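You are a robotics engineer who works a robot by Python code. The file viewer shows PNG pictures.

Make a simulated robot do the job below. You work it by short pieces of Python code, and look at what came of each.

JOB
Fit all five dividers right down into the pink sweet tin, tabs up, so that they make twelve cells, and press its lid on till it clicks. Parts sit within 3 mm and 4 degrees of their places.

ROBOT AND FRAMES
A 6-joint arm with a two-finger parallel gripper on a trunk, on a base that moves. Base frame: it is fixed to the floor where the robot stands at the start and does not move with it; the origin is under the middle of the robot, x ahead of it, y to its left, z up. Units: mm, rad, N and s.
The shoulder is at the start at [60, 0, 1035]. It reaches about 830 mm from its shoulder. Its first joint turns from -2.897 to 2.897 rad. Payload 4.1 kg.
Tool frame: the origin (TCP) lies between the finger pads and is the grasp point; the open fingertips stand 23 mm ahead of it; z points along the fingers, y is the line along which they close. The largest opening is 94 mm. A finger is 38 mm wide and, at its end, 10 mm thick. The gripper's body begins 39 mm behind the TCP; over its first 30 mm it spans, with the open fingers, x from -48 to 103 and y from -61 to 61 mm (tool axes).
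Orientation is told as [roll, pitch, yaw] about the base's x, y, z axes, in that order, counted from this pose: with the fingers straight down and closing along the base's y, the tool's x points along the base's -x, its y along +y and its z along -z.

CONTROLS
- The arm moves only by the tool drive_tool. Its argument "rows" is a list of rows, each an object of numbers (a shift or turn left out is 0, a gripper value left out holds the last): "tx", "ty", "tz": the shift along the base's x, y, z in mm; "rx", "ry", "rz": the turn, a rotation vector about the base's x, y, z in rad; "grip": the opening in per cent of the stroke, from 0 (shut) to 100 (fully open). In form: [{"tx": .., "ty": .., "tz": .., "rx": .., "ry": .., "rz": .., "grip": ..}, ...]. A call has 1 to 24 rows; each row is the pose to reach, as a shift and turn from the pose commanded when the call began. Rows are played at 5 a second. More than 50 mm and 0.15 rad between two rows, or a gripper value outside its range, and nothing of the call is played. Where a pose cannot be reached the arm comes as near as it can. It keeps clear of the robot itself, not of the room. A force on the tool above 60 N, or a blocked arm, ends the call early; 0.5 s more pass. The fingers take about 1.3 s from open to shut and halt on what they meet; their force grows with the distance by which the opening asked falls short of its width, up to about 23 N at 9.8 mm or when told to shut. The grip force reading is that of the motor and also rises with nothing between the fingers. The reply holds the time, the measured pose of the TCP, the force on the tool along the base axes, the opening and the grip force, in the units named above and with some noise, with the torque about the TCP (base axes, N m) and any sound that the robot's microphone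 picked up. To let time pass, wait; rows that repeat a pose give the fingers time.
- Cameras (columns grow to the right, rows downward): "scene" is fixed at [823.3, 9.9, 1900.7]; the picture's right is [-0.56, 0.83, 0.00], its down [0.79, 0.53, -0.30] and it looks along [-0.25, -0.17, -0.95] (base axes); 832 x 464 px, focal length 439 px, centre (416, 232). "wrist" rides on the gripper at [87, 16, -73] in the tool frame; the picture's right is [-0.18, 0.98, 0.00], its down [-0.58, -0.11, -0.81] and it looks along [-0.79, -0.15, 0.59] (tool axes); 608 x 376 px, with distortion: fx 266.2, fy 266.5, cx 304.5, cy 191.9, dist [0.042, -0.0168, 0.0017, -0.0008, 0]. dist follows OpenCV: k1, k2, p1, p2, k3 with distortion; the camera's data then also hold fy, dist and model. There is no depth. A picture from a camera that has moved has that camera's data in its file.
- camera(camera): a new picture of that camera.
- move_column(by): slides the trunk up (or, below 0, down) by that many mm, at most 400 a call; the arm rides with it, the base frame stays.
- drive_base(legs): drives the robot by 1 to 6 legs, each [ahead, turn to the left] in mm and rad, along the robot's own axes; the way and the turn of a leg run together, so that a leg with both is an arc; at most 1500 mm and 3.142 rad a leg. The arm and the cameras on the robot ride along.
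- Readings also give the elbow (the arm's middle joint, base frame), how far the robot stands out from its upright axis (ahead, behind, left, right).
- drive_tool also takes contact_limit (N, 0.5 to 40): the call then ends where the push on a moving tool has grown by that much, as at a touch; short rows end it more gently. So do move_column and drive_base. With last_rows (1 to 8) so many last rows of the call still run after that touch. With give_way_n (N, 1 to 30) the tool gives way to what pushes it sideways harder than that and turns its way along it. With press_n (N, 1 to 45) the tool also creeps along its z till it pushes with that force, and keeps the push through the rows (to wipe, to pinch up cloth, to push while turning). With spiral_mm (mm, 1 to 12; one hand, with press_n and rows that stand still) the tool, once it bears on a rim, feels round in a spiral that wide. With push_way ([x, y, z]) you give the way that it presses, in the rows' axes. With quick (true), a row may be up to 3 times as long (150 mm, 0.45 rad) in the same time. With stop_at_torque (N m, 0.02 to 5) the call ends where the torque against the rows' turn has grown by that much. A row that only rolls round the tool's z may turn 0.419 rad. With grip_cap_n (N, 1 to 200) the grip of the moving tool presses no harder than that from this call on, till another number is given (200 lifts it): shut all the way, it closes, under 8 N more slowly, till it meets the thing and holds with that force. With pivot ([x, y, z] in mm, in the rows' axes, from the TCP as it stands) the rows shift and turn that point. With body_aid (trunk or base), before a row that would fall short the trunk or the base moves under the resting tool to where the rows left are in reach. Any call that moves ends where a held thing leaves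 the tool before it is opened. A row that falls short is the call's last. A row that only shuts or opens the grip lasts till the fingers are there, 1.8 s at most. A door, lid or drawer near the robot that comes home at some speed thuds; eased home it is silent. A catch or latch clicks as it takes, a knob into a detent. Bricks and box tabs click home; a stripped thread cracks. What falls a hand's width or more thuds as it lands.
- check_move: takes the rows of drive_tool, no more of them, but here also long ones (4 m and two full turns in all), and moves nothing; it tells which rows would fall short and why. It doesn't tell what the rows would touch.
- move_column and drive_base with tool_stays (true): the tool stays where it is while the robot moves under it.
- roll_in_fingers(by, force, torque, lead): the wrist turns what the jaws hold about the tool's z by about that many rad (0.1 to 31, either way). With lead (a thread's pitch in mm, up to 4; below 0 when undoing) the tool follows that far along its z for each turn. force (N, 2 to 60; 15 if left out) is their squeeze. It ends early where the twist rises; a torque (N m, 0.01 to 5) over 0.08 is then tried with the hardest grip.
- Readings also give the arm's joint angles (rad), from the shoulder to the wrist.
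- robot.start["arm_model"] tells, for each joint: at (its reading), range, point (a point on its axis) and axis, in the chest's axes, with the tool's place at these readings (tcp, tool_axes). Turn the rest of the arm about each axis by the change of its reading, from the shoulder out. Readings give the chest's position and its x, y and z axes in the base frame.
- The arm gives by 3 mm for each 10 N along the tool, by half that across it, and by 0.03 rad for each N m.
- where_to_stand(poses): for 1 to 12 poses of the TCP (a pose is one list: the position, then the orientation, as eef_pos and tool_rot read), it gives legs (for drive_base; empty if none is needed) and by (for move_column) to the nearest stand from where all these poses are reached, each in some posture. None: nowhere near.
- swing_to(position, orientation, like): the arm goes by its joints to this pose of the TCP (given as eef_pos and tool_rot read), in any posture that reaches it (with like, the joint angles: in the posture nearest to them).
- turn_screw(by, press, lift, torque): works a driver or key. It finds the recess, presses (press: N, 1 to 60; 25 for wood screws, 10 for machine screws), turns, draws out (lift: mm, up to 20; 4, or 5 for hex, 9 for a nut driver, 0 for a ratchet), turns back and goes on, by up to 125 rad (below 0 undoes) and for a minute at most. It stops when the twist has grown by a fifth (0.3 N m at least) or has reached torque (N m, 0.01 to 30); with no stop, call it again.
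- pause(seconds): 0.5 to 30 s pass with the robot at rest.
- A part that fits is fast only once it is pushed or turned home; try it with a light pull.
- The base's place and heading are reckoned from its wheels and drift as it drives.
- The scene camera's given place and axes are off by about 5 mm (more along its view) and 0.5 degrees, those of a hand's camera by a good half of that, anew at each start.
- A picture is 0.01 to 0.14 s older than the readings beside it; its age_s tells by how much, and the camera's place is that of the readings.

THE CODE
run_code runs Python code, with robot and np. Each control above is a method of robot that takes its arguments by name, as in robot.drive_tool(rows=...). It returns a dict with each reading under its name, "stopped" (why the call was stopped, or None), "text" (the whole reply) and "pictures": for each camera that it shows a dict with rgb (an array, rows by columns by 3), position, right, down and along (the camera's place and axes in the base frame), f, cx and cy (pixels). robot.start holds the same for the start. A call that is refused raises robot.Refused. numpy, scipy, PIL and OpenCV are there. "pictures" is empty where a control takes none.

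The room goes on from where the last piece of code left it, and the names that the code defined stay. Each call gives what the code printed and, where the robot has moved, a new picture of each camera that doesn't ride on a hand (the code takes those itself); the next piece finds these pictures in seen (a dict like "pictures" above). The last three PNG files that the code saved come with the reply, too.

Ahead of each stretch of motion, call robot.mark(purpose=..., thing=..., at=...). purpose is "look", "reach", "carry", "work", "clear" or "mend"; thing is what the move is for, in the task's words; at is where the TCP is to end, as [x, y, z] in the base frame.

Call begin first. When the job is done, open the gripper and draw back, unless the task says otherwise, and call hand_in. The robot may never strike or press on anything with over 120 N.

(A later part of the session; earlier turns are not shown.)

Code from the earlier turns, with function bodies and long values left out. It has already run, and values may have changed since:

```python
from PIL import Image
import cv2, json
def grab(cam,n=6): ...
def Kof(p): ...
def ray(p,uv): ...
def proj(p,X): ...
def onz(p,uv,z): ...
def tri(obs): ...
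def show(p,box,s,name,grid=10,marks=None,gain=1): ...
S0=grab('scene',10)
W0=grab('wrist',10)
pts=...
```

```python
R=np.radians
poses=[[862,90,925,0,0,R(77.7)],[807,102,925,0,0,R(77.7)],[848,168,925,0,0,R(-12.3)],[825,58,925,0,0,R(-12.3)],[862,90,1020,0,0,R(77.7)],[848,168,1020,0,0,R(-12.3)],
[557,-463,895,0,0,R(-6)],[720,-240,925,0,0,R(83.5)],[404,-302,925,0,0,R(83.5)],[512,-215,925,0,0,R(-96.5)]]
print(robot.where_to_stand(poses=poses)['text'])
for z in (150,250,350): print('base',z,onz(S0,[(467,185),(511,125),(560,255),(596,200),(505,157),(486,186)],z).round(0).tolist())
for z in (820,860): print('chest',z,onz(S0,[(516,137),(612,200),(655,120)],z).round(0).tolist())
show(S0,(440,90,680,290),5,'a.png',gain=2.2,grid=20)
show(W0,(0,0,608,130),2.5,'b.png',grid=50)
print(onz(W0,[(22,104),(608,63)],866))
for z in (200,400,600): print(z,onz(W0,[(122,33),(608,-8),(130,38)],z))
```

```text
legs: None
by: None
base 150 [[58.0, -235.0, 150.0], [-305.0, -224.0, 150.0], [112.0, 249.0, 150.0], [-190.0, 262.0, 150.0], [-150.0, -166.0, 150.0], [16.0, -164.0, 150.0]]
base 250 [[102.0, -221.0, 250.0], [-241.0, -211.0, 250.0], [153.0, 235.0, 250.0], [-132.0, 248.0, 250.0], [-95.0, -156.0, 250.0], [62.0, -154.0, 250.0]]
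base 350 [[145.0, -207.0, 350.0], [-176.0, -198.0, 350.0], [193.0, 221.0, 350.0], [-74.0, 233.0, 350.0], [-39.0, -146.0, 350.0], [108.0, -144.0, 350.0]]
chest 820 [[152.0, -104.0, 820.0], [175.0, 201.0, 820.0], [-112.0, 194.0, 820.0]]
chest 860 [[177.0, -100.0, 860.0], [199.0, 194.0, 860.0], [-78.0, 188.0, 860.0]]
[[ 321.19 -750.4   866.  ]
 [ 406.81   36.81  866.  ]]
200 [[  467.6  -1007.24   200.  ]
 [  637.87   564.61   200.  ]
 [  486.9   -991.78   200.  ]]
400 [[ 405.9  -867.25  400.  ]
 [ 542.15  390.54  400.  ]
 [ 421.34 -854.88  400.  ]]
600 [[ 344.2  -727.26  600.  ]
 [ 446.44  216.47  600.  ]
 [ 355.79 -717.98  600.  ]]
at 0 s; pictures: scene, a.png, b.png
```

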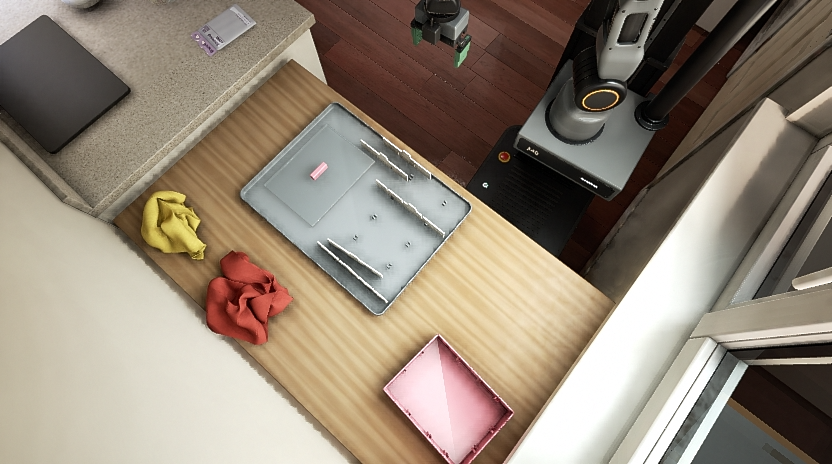

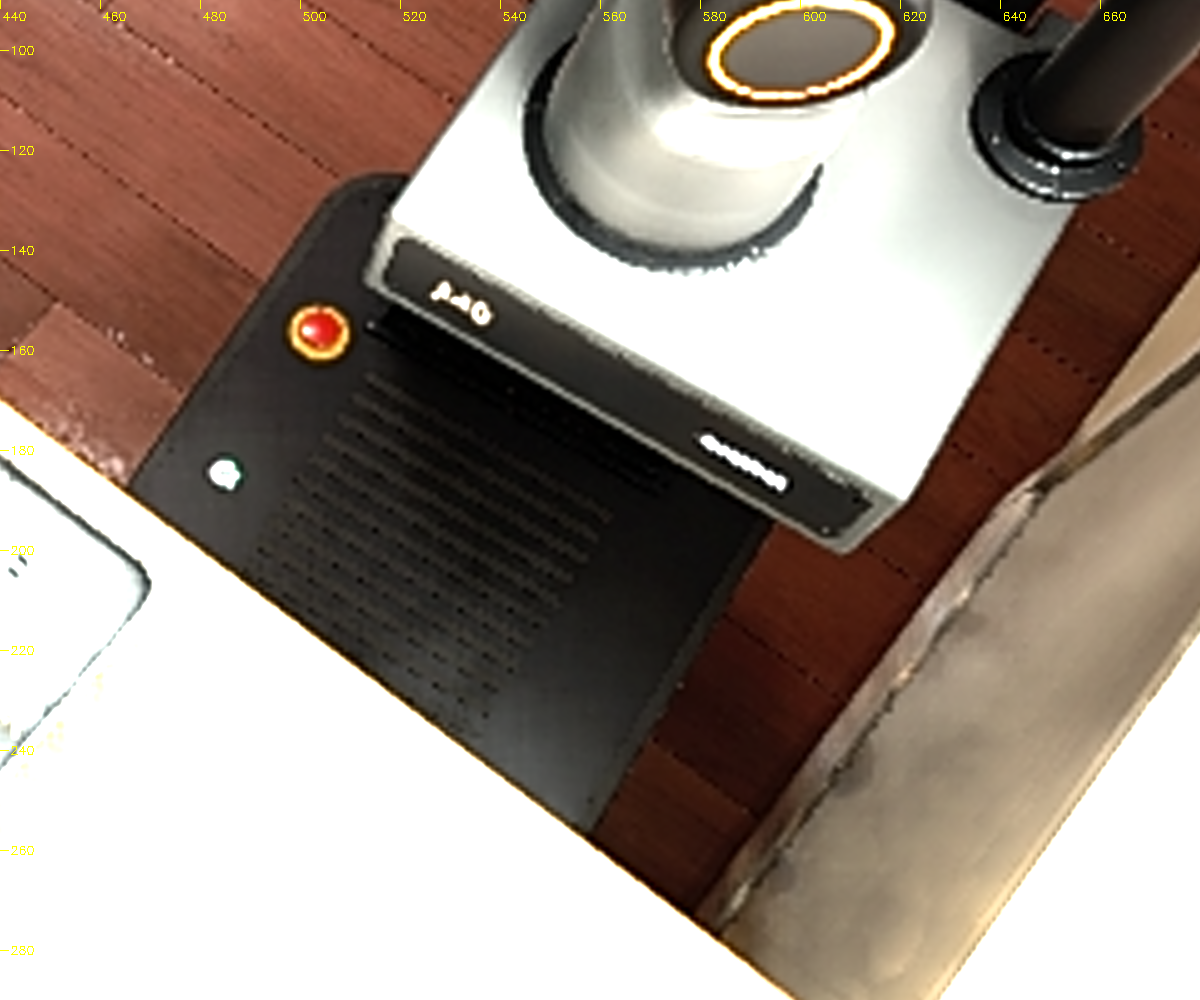

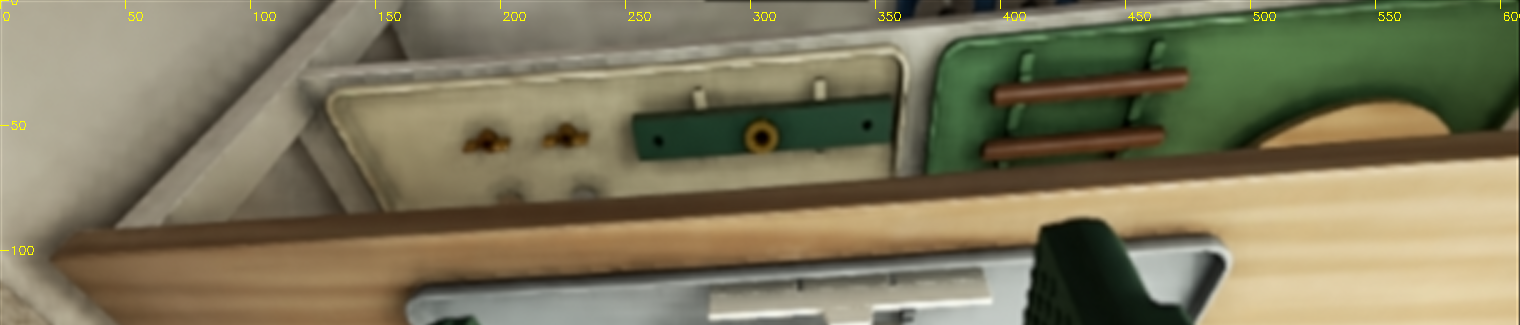

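```python
for name,idx in dict(farlong=[0],nearlong=[1],short=[2],tin=[0,1,2,3],tinup=[0,1,2,3,4,5],tinL=[0,1,7,9],tinS=[0,1,2,3,7,8,9],lid=[0,6],tray=[6,7,8,9]).items():
    print(name,robot.where_to_stand(poses=[poses[i] for i in idx])['text'].replace('\n',' '))
for P in ([862,90,925],[807,102,925],[700,50,925]):
    d=np.array(P)-robot.start['eef_pos']
    print(robot.check_move(rows=[dict(tx=d[0],ty=d[1],tz=d[2],rz=R(77.7))])['text'])
show(W0,(260,0,480,60),6,'b.png',grid=20,gain=1.5)
show(W0,(0,0,220,120),6,'a.png',grid=20,gain=1.3)
```

```text
farlong legs: None by: None
nearlong legs: None by: None
short legs: None by: None
tin legs: None by: None
tinup legs: None by: None
tinL legs: None by: None
tinS legs: None by: None
lid legs: None by: None
tray legs: [[0.0, -1.107], [167.7, 0.0], [0.0, 1.107]] by: 0.0
would fall short: row 1 (row 1: the arm is stretched; short by 199.0 mm and 0.349 rad; no clear posture reaches the last pose from here; it does with the base 300.0 mm ahead and 0.0 to the left; with body_aid the robot looks for a place from which the rows are in reach)
would fall short: row 1 (row 1: the arm is stretched; short by 133.0 mm and 0.244 rad; no clear posture reaches the last pose from here; it does with the base 200.0 mm ahead and 0.0 to the left; with body_aid the robot looks for a place from which the rows are in reach)
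every row is in reach
at 0 s; pictures: scene, b.png, a.png
```

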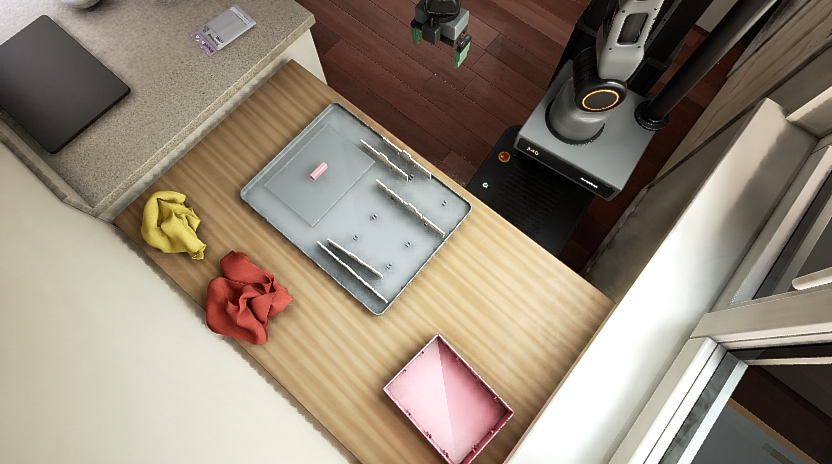

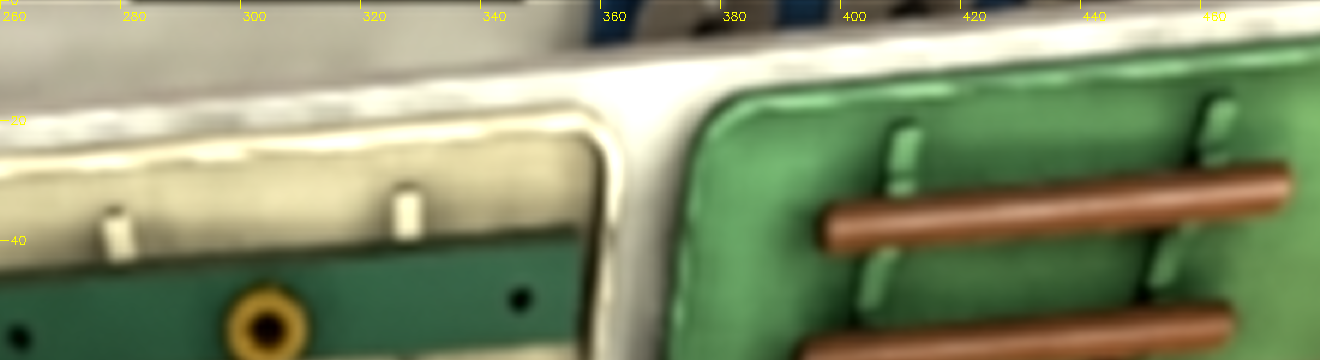

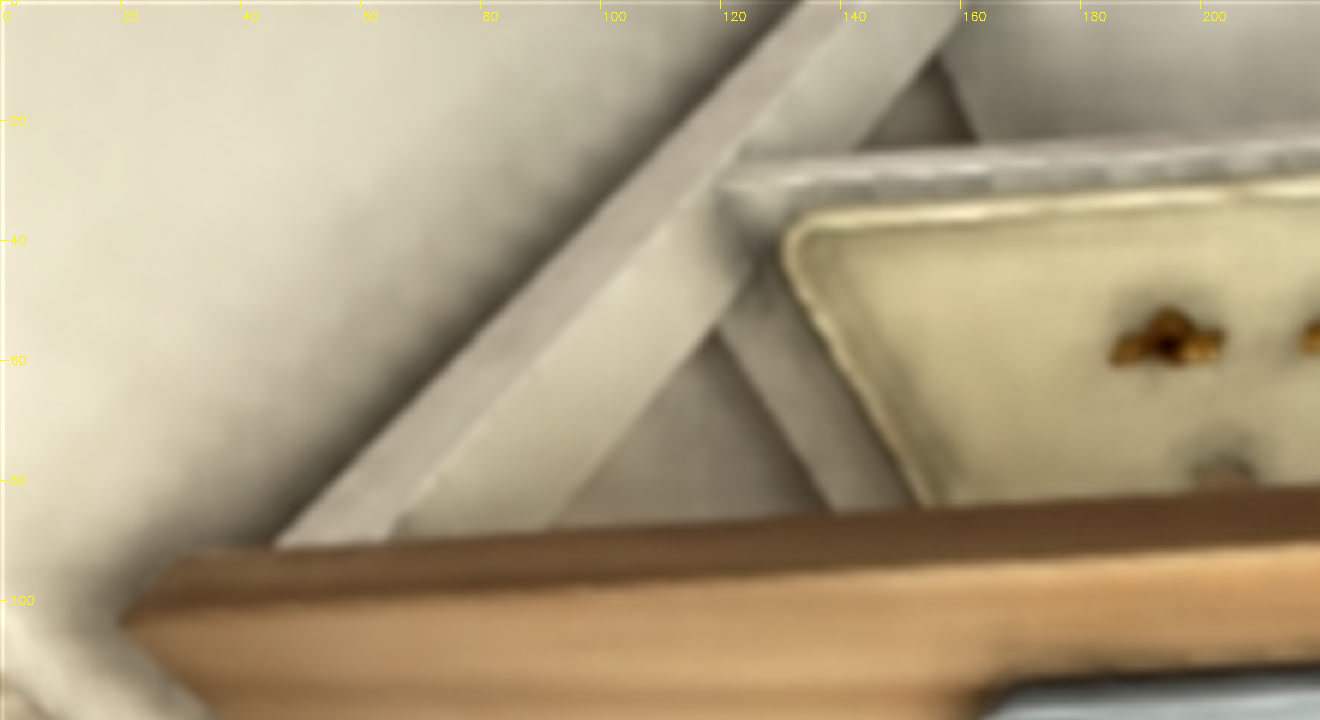

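```python
def endpose(legs):
    x=y=h=0
    for a,t in legs:
        if abs(t)<1e-6: x+=a*np.cos(h);y+=a*np.sin(h)
        else:
            x+=a/t*(np.sin(h+t)-np.sin(h));y+=-a/t*(np.cos(h+t)-np.cos(h));h+=t
    return np.round([x,y,np.degrees(h)],1)
for y in (90,-100):
  for x in range(660,880,20):
    r=robot.where_to_stand(poses=[[x,y,925,0,0,R(77.7)]])
    print(x,y,r['legs'],r['by'],endpose(r['legs']) if r['legs'] else '')
# leg azimuths
for a,b in (((45,91),(133,0)),((64,90),(142,0)),((90,88),(160,0))):
    v=ray(W0,[a,b]);print(np.degrees(np.arctan2(v[:,1],v[:,0])))
```

```text
660 90 [[0.0, 0.785], [106.1, 0.0], [0.0, -0.785]] 0.0 [75.1 75.   0. ]
680 90 [[0.0, 0.785], [106.1, 0.0], [0.0, -0.785]] 0.0 [75.1 75.   0. ]
700 90 [[0.0, 0.785], [106.1, 0.0], [0.0, -0.785]] 0.0 [75.1 75.   0. ]
720 90 [[0.0, 0.785], [106.1, 0.0], [0.0, -0.785]] 0.0 [75.1 75.   0. ]
740 90 [[0.0, 0.785], [106.1, 0.0], [0.0, -0.785]] 0.0 [75.1 75.   0. ]
760 90 None None 
780 90 None None 
800 90 None None 
820 90 None None 
840 90 None None 
860 90 None None 
660 -100 [[0.0, -0.785], [106.1, 0.0], [0.0, 0.785]] 0.0 [ 75.1 -75.    0. ]
680 -100 [[0.0, -0.785], [106.1, 0.0], [0.0, 0.785]] 0.0 [ 75.1 -75.    0. ]
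700 -100 [[0.0, -0.785], [106.1, 0.0], [0.0, 0.785]] 0.0 [ 75.1 -75.    0. ]
720 -100 [[0.0, -0.785], [106.1, 0.0], [0.0, 0.785]] 0.0 [ 75.1 -75.    0. ]
740 -100 [[0.0, -0.785], [106.1, 0.0], [0.0, 0.785]] 0.0 [ 75.1 -75.    0. ]
760 -100 None None 
780 -100 None None 
800 -100 None None 
820 -100 None None 
840 -100 None None 
860 -100 None None 
[-68.96 -68.98]
[-67.12 -67.61]
[-64.32 -64.53]
at 0 s; pictures: scene
```

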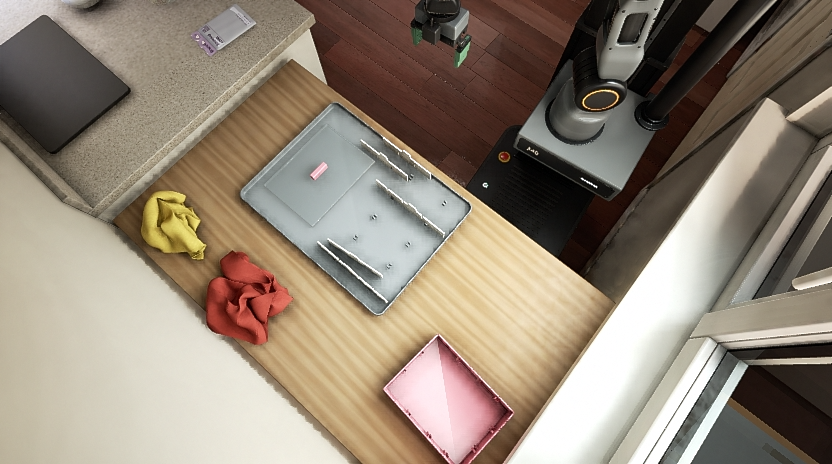

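```python
from scipy.spatial.transform import Rotation as Rot
from scipy.interpolate import PchipInterpolator
from scipy.optimize import least_squares
R0=np.diag([-1.,1,-1])
last=dict(robot.start)
def state(n=1):
    global last
    rs=[robot.camera(camera='wrist') for _ in range(n)]
    return rs
def brief(r):
    print('stop:',r.get('stopped'),'| t',r['t'],'pos',r['eef_pos'],'rot',np.round(np.degrees(r['tool_rot']),2).tolist(),'F',r['force'],'T',r['ft_torque'],'w',r['gripper_width'],'gf',r['gripper_force'])
    known=('t:','eef_pos','tool_rot','force:','ft_torque','gripper_','joint angles','elbow','trunk travel','robot x','stands out','chest')
    for l in r['text'].split('\n'):
        if not l.startswith(known): print('   ',l)
def plan(wps,cur=None,step=40,rstep=0.14,ease=True,nmin=1):
    """wps: list of (xyz, (roll,pitch,yaw) deg or yaw deg, grip or None); smooth path through them, rows relative to the present pose"""
    cur=cur or last
    p0=np.array(cur['eef_pos'],float);e0=np.array(cur['tool_rot'],float)
    Q=[np.r_[p0,e0]];G=[None]
    for w in wps:
        e=np.radians(w[1] if np.ndim(w[1]) else [0,0,w[1]])
        Q.append(np.r_[w[0],e]);G.append(w[2] if len(w)>2 else None)
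    Q=np.array(Q)
    cost=lambda d: np.maximum(np.linalg.norm(d[:,:3],axis=1)/step,np.linalg.norm(d[:,3:],axis=1)/rstep)
    s=np.r_[0,np.cumsum(np.maximum(cost(np.diff(Q,axis=0)),1e-3))]
    f=PchipInterpolator(s,Q,axis=0);ss=np.linspace(0,s[-1],2000);D=f(ss)
    L=np.r_[0,np.cumsum(cost(np.diff(D,axis=0))+1e-9)]
    n=max(int(np.ceil(L[-1]+(1.2 if ease else 0))),nmin)
    wts=np.ones(n)
    if ease and n>=3: wts[0]=0.5;wts[-1]=0.35
    u=np.cumsum(wts)/wts.sum()*L[-1]
    si=np.interp(u,L,ss);P=f(si)
    Ra=Rot.from_euler('xyz',e0);rows=[]
    for q,sv in zip(P,si):
        rv=(Rot.from_euler('xyz',q[3:])*Ra.inv()).as_rotvec();d=q[:3]-p0
        row=dict(tx=d[0],ty=d[1],tz=d[2],rx=rv[0],ry=rv[1],rz=rv[2])
        k=min(int(np.searchsorted(s,sv-1e-6)),len(G)-1)
        if G[k] is not None: row['grip']=G[k]
        rows.append({a:float(b) for a,b in row.items()})
    return rows
def drive(rows,**kw):
    global last
    last=robot.drive_tool(rows=rows,**kw);brief(last);return last
def go(wps,step=40,rstep=0.14,ease=True,nmin=1,**kw):
    rows=plan(wps,step=step,rstep=rstep,ease=ease,nmin=nmin)
    assert len(rows)<=24,len(rows)
    return drive(rows,**kw)
robot.mark(purpose='reach',thing='pink sweet tin',at=[300,-270,1100])
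go([([300,-270,1100],77.7,30)])
W1=grab('wrist',6)
show(W1,(0,0,608,376),2.3,'a.png',grid=50,gain=1.3)
print(last['text'])
print({k:v for k,v in robot.camera(camera='wrist').items() if k!='pictures'})
```

```text
stop: None | t 2.7 pos [300.2, -270.9, 1099.6] rot [-0.11, 0.23, 77.92] F [-0.7, -0.4, 0.7] T [-0.01, -0.03, -0.04] w 28.1 gf 0.1
    joints allow a turn about the tool's z of: [5.061, -0.698]
t: 2.7
eef_pos: [300.2, -270.9, 1099.6]
tool_rot: [-0.002, 0.004, 1.36]
force: [-0.7, -0.4, 0.7]
ft_torque: [-0.01, -0.03, -0.04]
gripper_width: 28.1
gripper_force: 0.1
joint angles: [0.843, -0.017, 0.0, 1.906, -0.002, 1.253, -2.203]
elbow: [81.9, -22.7, 1347.6]
joints allow a turn about the tool's z of: [5.061, -0.698]
trunk travel left (down, up): [-465.0, 125.0]
robot x, y, heading: [-0.0, -1.1, -0.002]
stands out: [353.0, 255.0, 268.0, 382.0]
chest position: [0.6, -0.8, 1035.4]
chest axes: [[1.0, 0.0, 0.0001], [0.0, 1.0, -0.0001], [-0.0001, 0.0001, 1.0]]
{'stopped': None, 'text': 'taken', 'taken': ''}
at 3 s; pictures: scene, a.png
```

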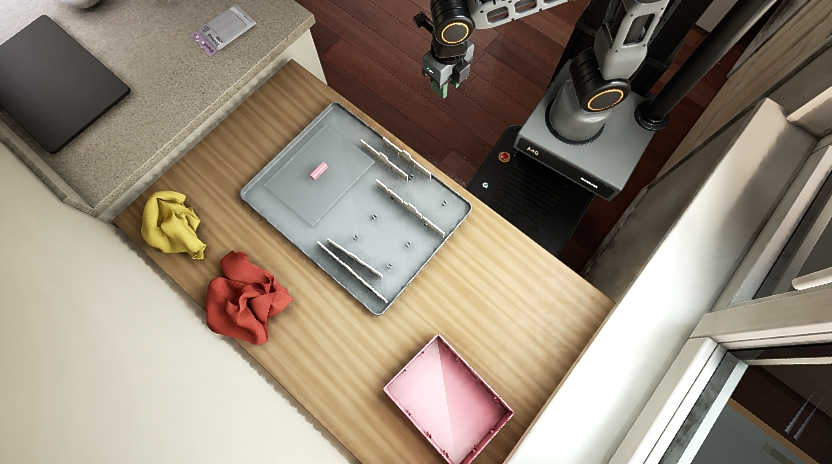

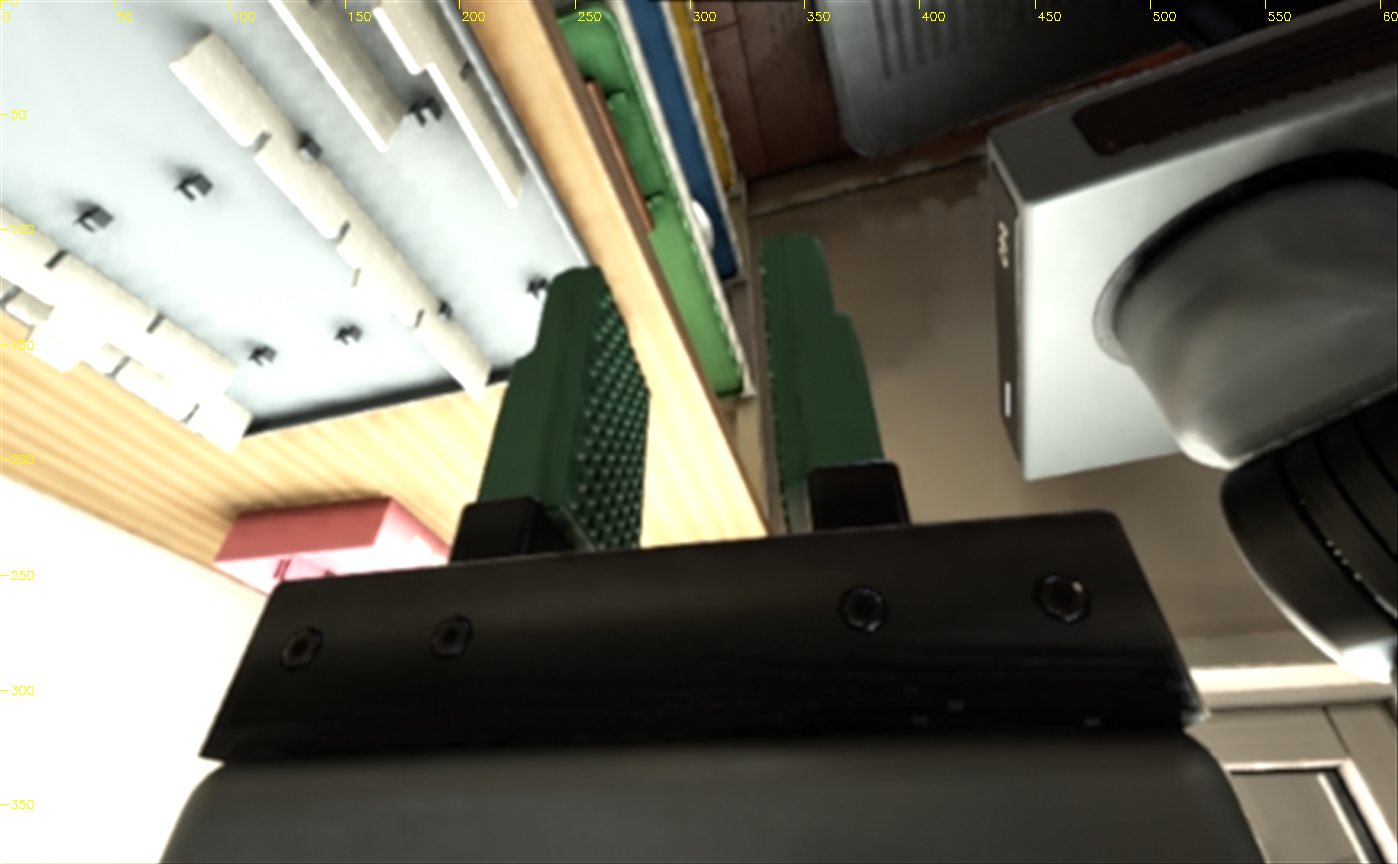

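```python
show(W1,(230,0,450,130),6,'a.png',grid=20,gain=2.5)
print(W1['position'])
for z in (200,250,300): print('base front',z,onz(W1,[(356,3),(361,30),(366,55),(376,68),(420,57)],z).round(0).tolist())
for z in (100,150,200,250): print('low shelf',z,onz(W1,[(303,3),(321,80)],z).round(0).tolist())
for z in (300,350,400): print('mid shelf',z,onz(W1,[(292,3),(324,122)],z).round(0).tolist())
for z in (550,600,650): print('up shelf',z,onz(W1,[(274,3),(327,172)],z).round(0).tolist())
print('table',onz(W1,[(231,3),(333,232)],866))
print('chest',onz(W1,[(447,89),(446,208)],835))
print('wall floor',onz(W1,[(326,80),(430,55)],0))
```

```text
[ 266.4 -353.6 1175.8]
base front 200 [[244.0, 14.0, 200.0], [247.0, 97.0, 200.0], [249.0, 186.0, 200.0], [225.0, 249.0, 200.0], [70.0, 270.0, 200.0]]
base front 250 [[245.0, -5.0, 250.0], [248.0, 74.0, 250.0], [250.0, 158.0, 250.0], [227.0, 218.0, 250.0], [80.0, 238.0, 250.0]]
base front 300 [[247.0, -23.0, 300.0], [249.0, 51.0, 300.0], [251.0, 130.0, 300.0], [229.0, 187.0, 300.0], [90.0, 206.0, 300.0]]
low shelf 100 [[411.0, -19.0, 100.0], [449.0, 271.0, 100.0]]
low shelf 150 [[404.0, -34.0, 150.0], [440.0, 242.0, 150.0]]
low shelf 200 [[397.0, -50.0, 200.0], [432.0, 213.0, 200.0]]
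low shelf 250 [[390.0, -65.0, 250.0], [424.0, 184.0, 250.0]]
mid shelf 300 [[412.0, -93.0, 300.0], [466.0, 332.0, 300.0]]
mid shelf 350 [[404.0, -108.0, 350.0], [454.0, 293.0, 350.0]]
mid shelf 400 [[396.0, -123.0, 400.0], [443.0, 254.0, 400.0]]
up shelf 550 [[404.0, -181.0, 550.0], [473.0, 352.0, 550.0]]
up shelf 600 [[393.0, -195.0, 600.0], [456.0, 296.0, 600.0]]
up shelf 650 [[382.0, -209.0, 650.0], [440.0, 240.0, 650.0]]
table [[ 373.87 -284.41  866.  ]
 [ 428.26  216.79  866.  ]]
chest [[165.92 -73.51 835.  ]
 [164.86 260.17 835.  ]]
wall floor [[444.14 338.52   0.  ]
 [-10.14 405.66   0.  ]]
at 3 s; pictures: a.png
```

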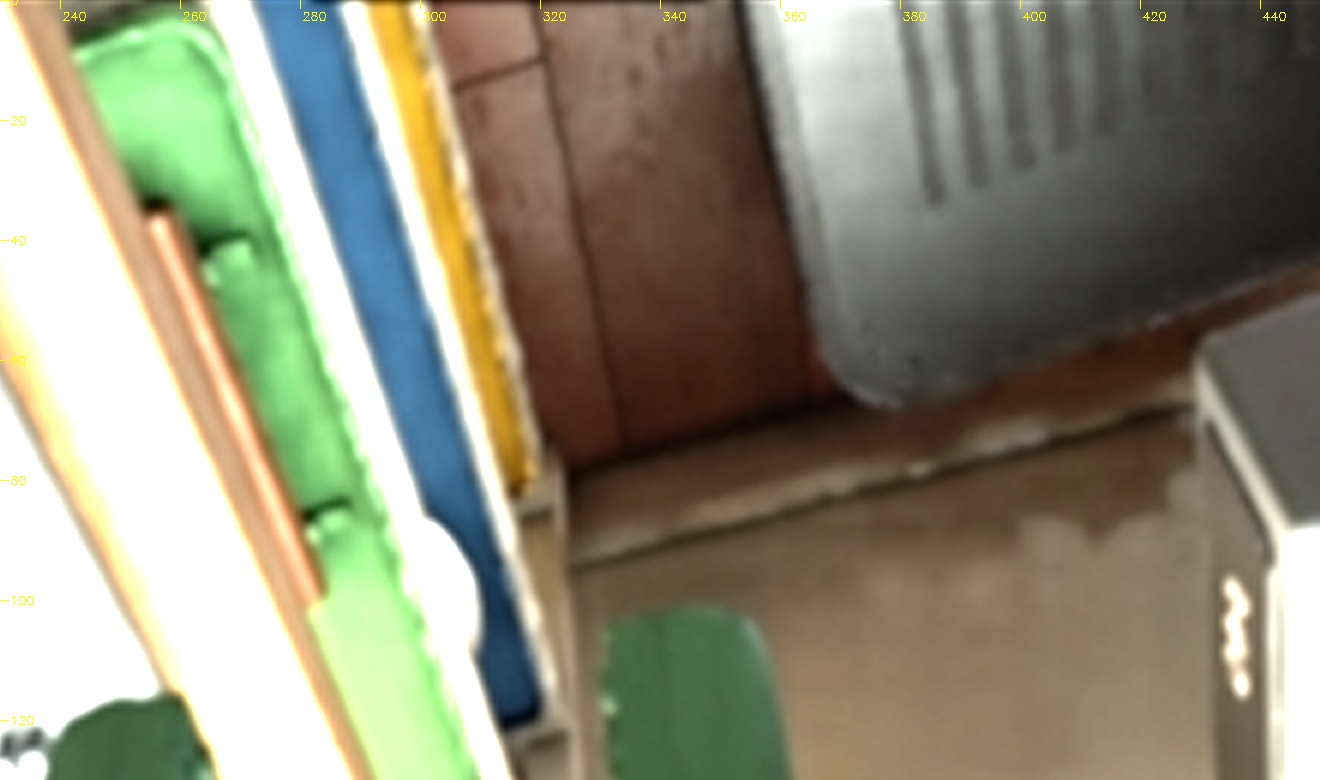

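```python
robot.mark(purpose='reach',thing='pink sweet tin',at=[400,-308,1100])
last=robot.drive_base(legs=[[130,-0.108]]);brief(last);print(last['robot x, y, heading'],last['chest position'])
last=robot.move_column(by=75,tool_stays=True);brief(last);print(last['text'])
W2=grab('wrist',6);S2=grab('scene',6);P2=last
show(W2,(0,0,608,376),2.3,'a.png',grid=50,gain=1.0)
for P in ([862,90,925],[830,85,925],[819,83,915],[819,83,990],[805,161,915],[557,-463,895],[720,-240,920]):
    d=np.array(P)-last['eef_pos']
    print(P,robot.check_move(rows=[dict(tx=d[0],ty=d[1],tz=d[2],rz=0.108)])['text'][:120])
```

```text
stop: None | t 4.2 pos [400.6, -307.6, 1100.9] rot [0.0, 0.11, 71.91] F [0.1, 1.1, 0.3] T [0.02, 0.01, -0.02] w 28.1 gf 0.1
[125.3, -8.8, -0.103] [128.7, -7.6, 1034.8]
stop: None | t 6.0 pos [400.3, -307.4, 1100.1] rot [-0.06, 0.11, 71.91] F [-0.1, -0.4, -0.5] T [0.02, 0.0, 0.04] w 28.1 gf 0.0
t: 6.0
eef_pos: [400.3, -307.4, 1100.1]
tool_rot: [-0.001, 0.002, 1.255]
force: [-0.1, -0.4, -0.5]
ft_torque: [0.02, 0.0, 0.04]
gripper_width: 28.1
gripper_force: 0.0
joint angles: [0.845, 0.058, 0.0, 2.049, -0.002, 1.033, -2.201]
elbow: [220.8, -58.4, 1419.4]
trunk travel left (down, up): [-540.0, 50.0]
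robot x, y, heading: [125.1, -8.8, -0.103]
stands out: [355.0, 258.0, 268.0, 382.0]
chest position: [127.6, -7.8, 1109.0]
chest axes: [[0.9947, -0.1028, 0.0], [0.1028, 0.9947, 0.0], [0.0, 0.0, 1.0]]
[862, 90, 925] would fall short: row 1 (row 1: the arm is stretched; short by 35.0 mm and 0.0 rad; no clear posture reaches the last po
[830, 85, 925] every row is in reach
[819, 83, 915] every row is in reach
[819, 83, 990] every row is in reach
[805, 161, 915] every row is in reach
[557, -463, 895] every row is in reach
[720, -240, 920] every row is in reach
at 6 s; pictures: scene, a.png
```

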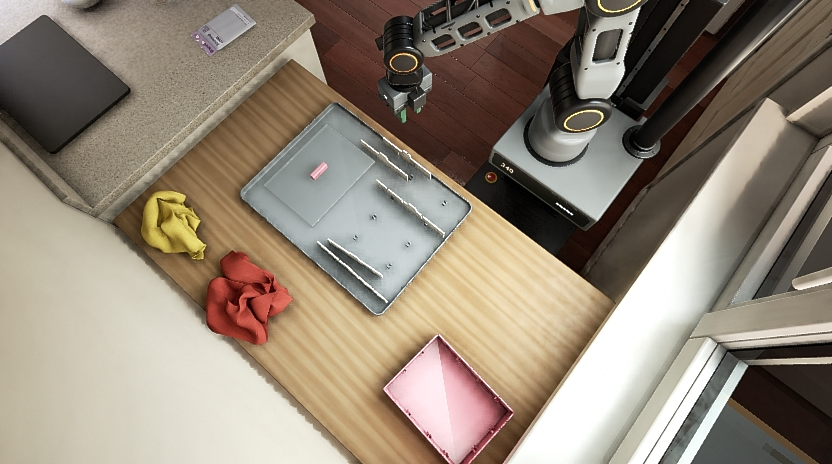

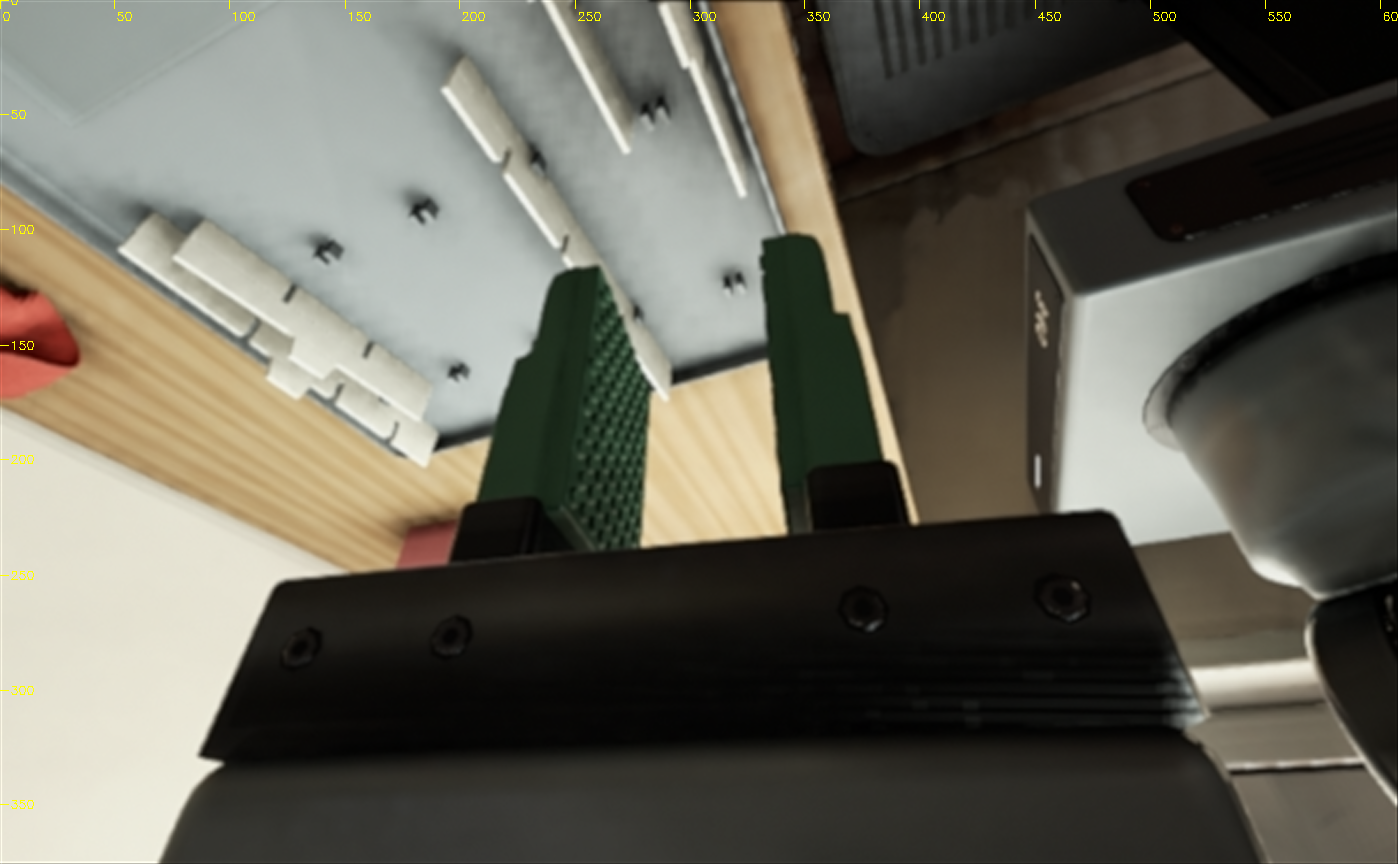

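```python
robot.mark(purpose='reach',thing='pink sweet tin',at=[753,107,932])
go([([690,0,1040],77.7,30)])
W3=grab('wrist',6);P3=last
show(W3,(0,0,304,260),4.5,'a.png',grid=20,gain=1.0)
```

```text
stop: None | t 8.8 pos [689.3, 0.4, 1040.7] rot [0.17, 0.0, 77.64] F [-0.2, 0.5, -0.4] T [0.04, 0.04, 0.04] w 28.1 gf 0.1
    joints allow a turn about the tool's z of: [4.189, -1.571]
at 9 s; pictures: scene, a.png
```

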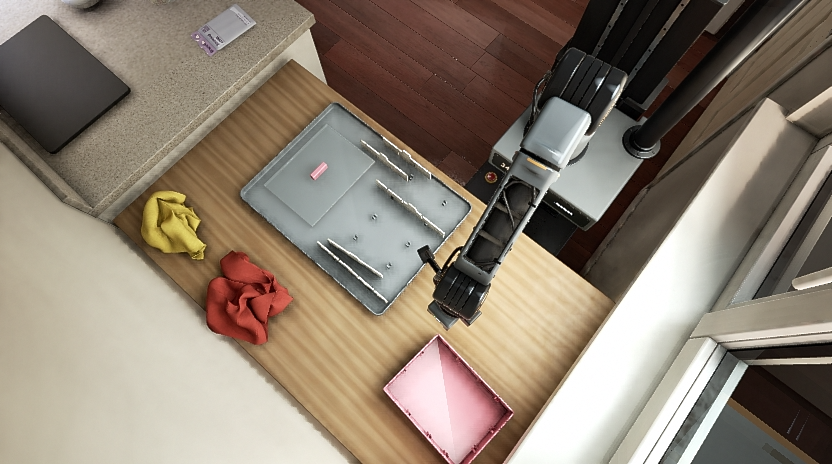

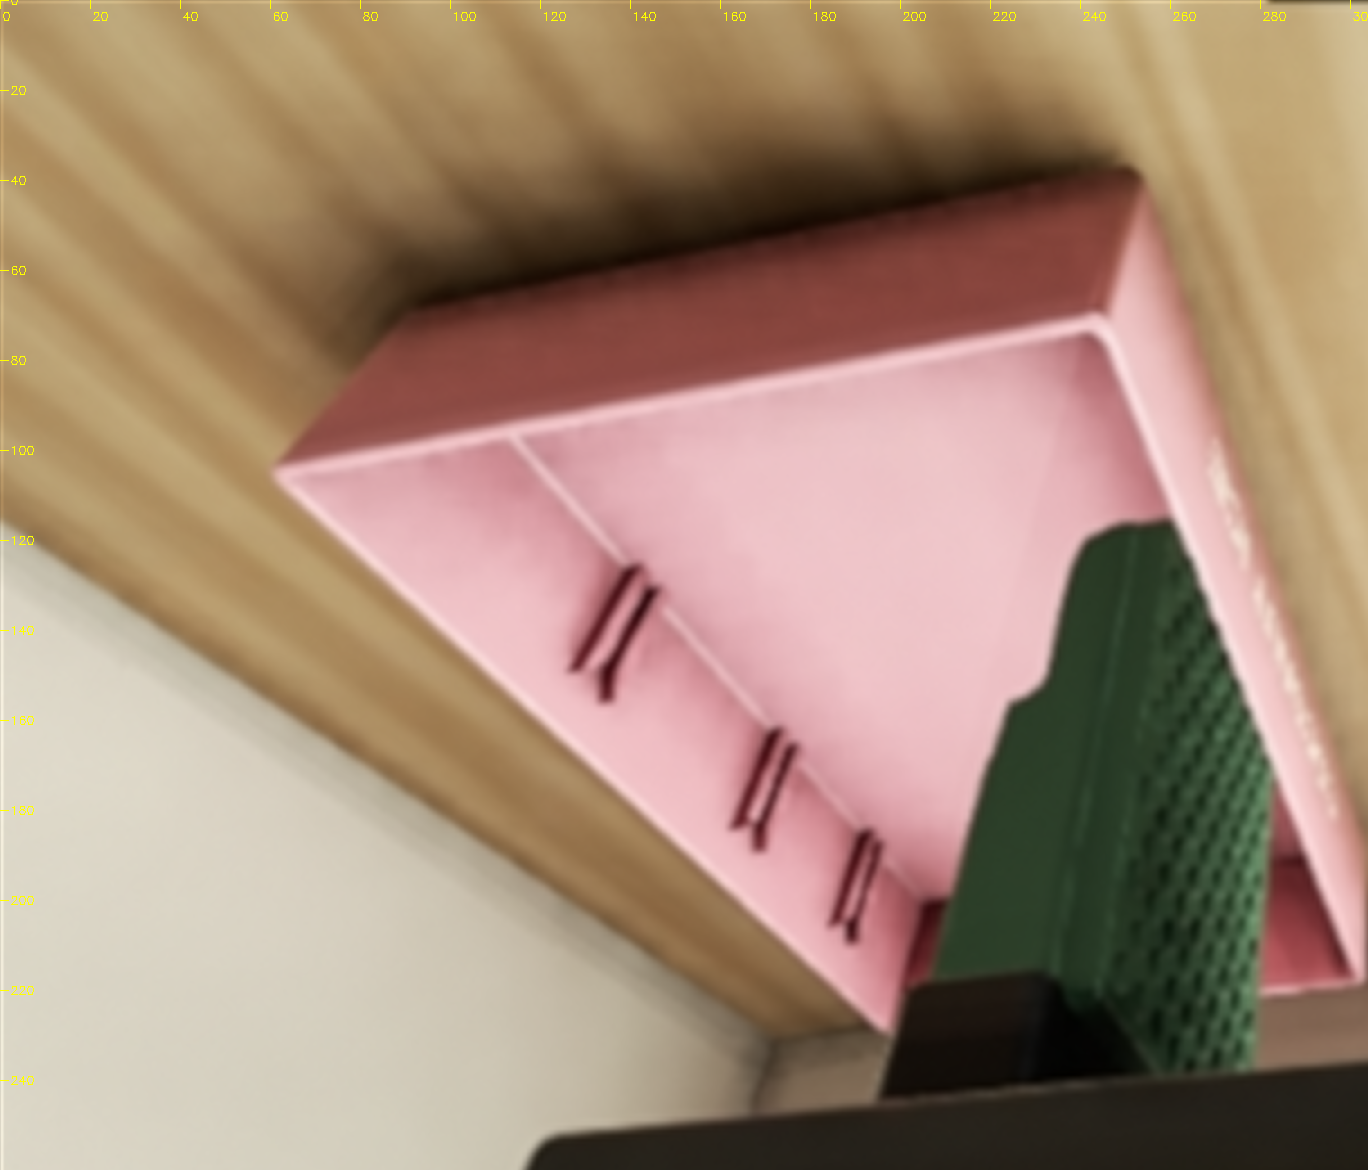

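```python
for k,w,s in (('A',(245.5,69.5),(438,333.5)),('D',(60,104),(382.5,388.5)),('B',(303,218.5),(513.3,412))):
    print(k,tri([(W3,w),(S0,s)]))
print(onz(W3,[(245.5,69.5),(60,104),(198,230),(303,218.5)],921))
for i in range(4):
    q=robot.camera(camera='wrist')['pictures']['wrist'];print(q['position'],q['along'].tolist(),q['right'].tolist())
def toolR(e): return Rot.from_euler('xyz',e).as_matrix()@R0
for W,P in ((W0,robot.start),(W2,P2),(W3,P3)):
    Rt=toolR(P['tool_rot']);print(Rt.T@(W['position']-P['eef_pos']),(Rt.T@W['right']).round(4).tolist(),(Rt.T@W['along']).round(4).tolist())
show(W1,(180,80,420,250),6,'a.png',grid=10,gain=2.0)
show(W0,(80,110,260,280),7,'b.png',grid=10,gain=2.0)
show(W0,(390,70,560,270),7,'c.png',grid=10,gain=3.0)
```

```text
A (array([733.19,   2.25, 924.76]), [4.1959430999446266, 4.195943099944734])
D (array([890.23, -31.89, 924.87]), [1.7709731378112363, 1.7709731378112548])
B (array([780.34, 219.51, 922.27]), [3.5583605909113847, 3.558360590911419])
[[737.36   0.52 921.  ]
 [895.6  -32.59 921.  ]
 [942.58 187.34 921.  ]
 [783.96 219.04 921.  ]]
[ 654.8  -82.1 1114.5] [0.3128, 0.7432, -0.5914] [-0.9211, 0.3893, 0.0021]
[ 654.8  -82.1 1114.5] [0.3128, 0.7432, -0.5914] [-0.9211, 0.3893, 0.0021]
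[ 654.8  -82.1 1114.5] [0.3128, 0.7432, -0.5914] [-0.9211, 0.3893, 0.0021]
[ 654.8  -82.1 1114.5] [0.3128, 0.7432, -0.5914] [-0.9211, 0.3893, 0.0021]
[ 86.48  15.09 -73.4 ] [-0.1861, 0.9825, 0.0002] [-0.7921, -0.1502, 0.5918]
[ 87.76  17.27 -71.34] [-0.1841, 0.9829, -0.0021] [-0.7927, -0.1473, 0.5917]
[ 87.97  16.26 -73.75] [-0.183, 0.9831, 0.0008] [-0.7929, -0.1482, 0.591]
at 9 s; pictures: a.png, b.png, c.png
```

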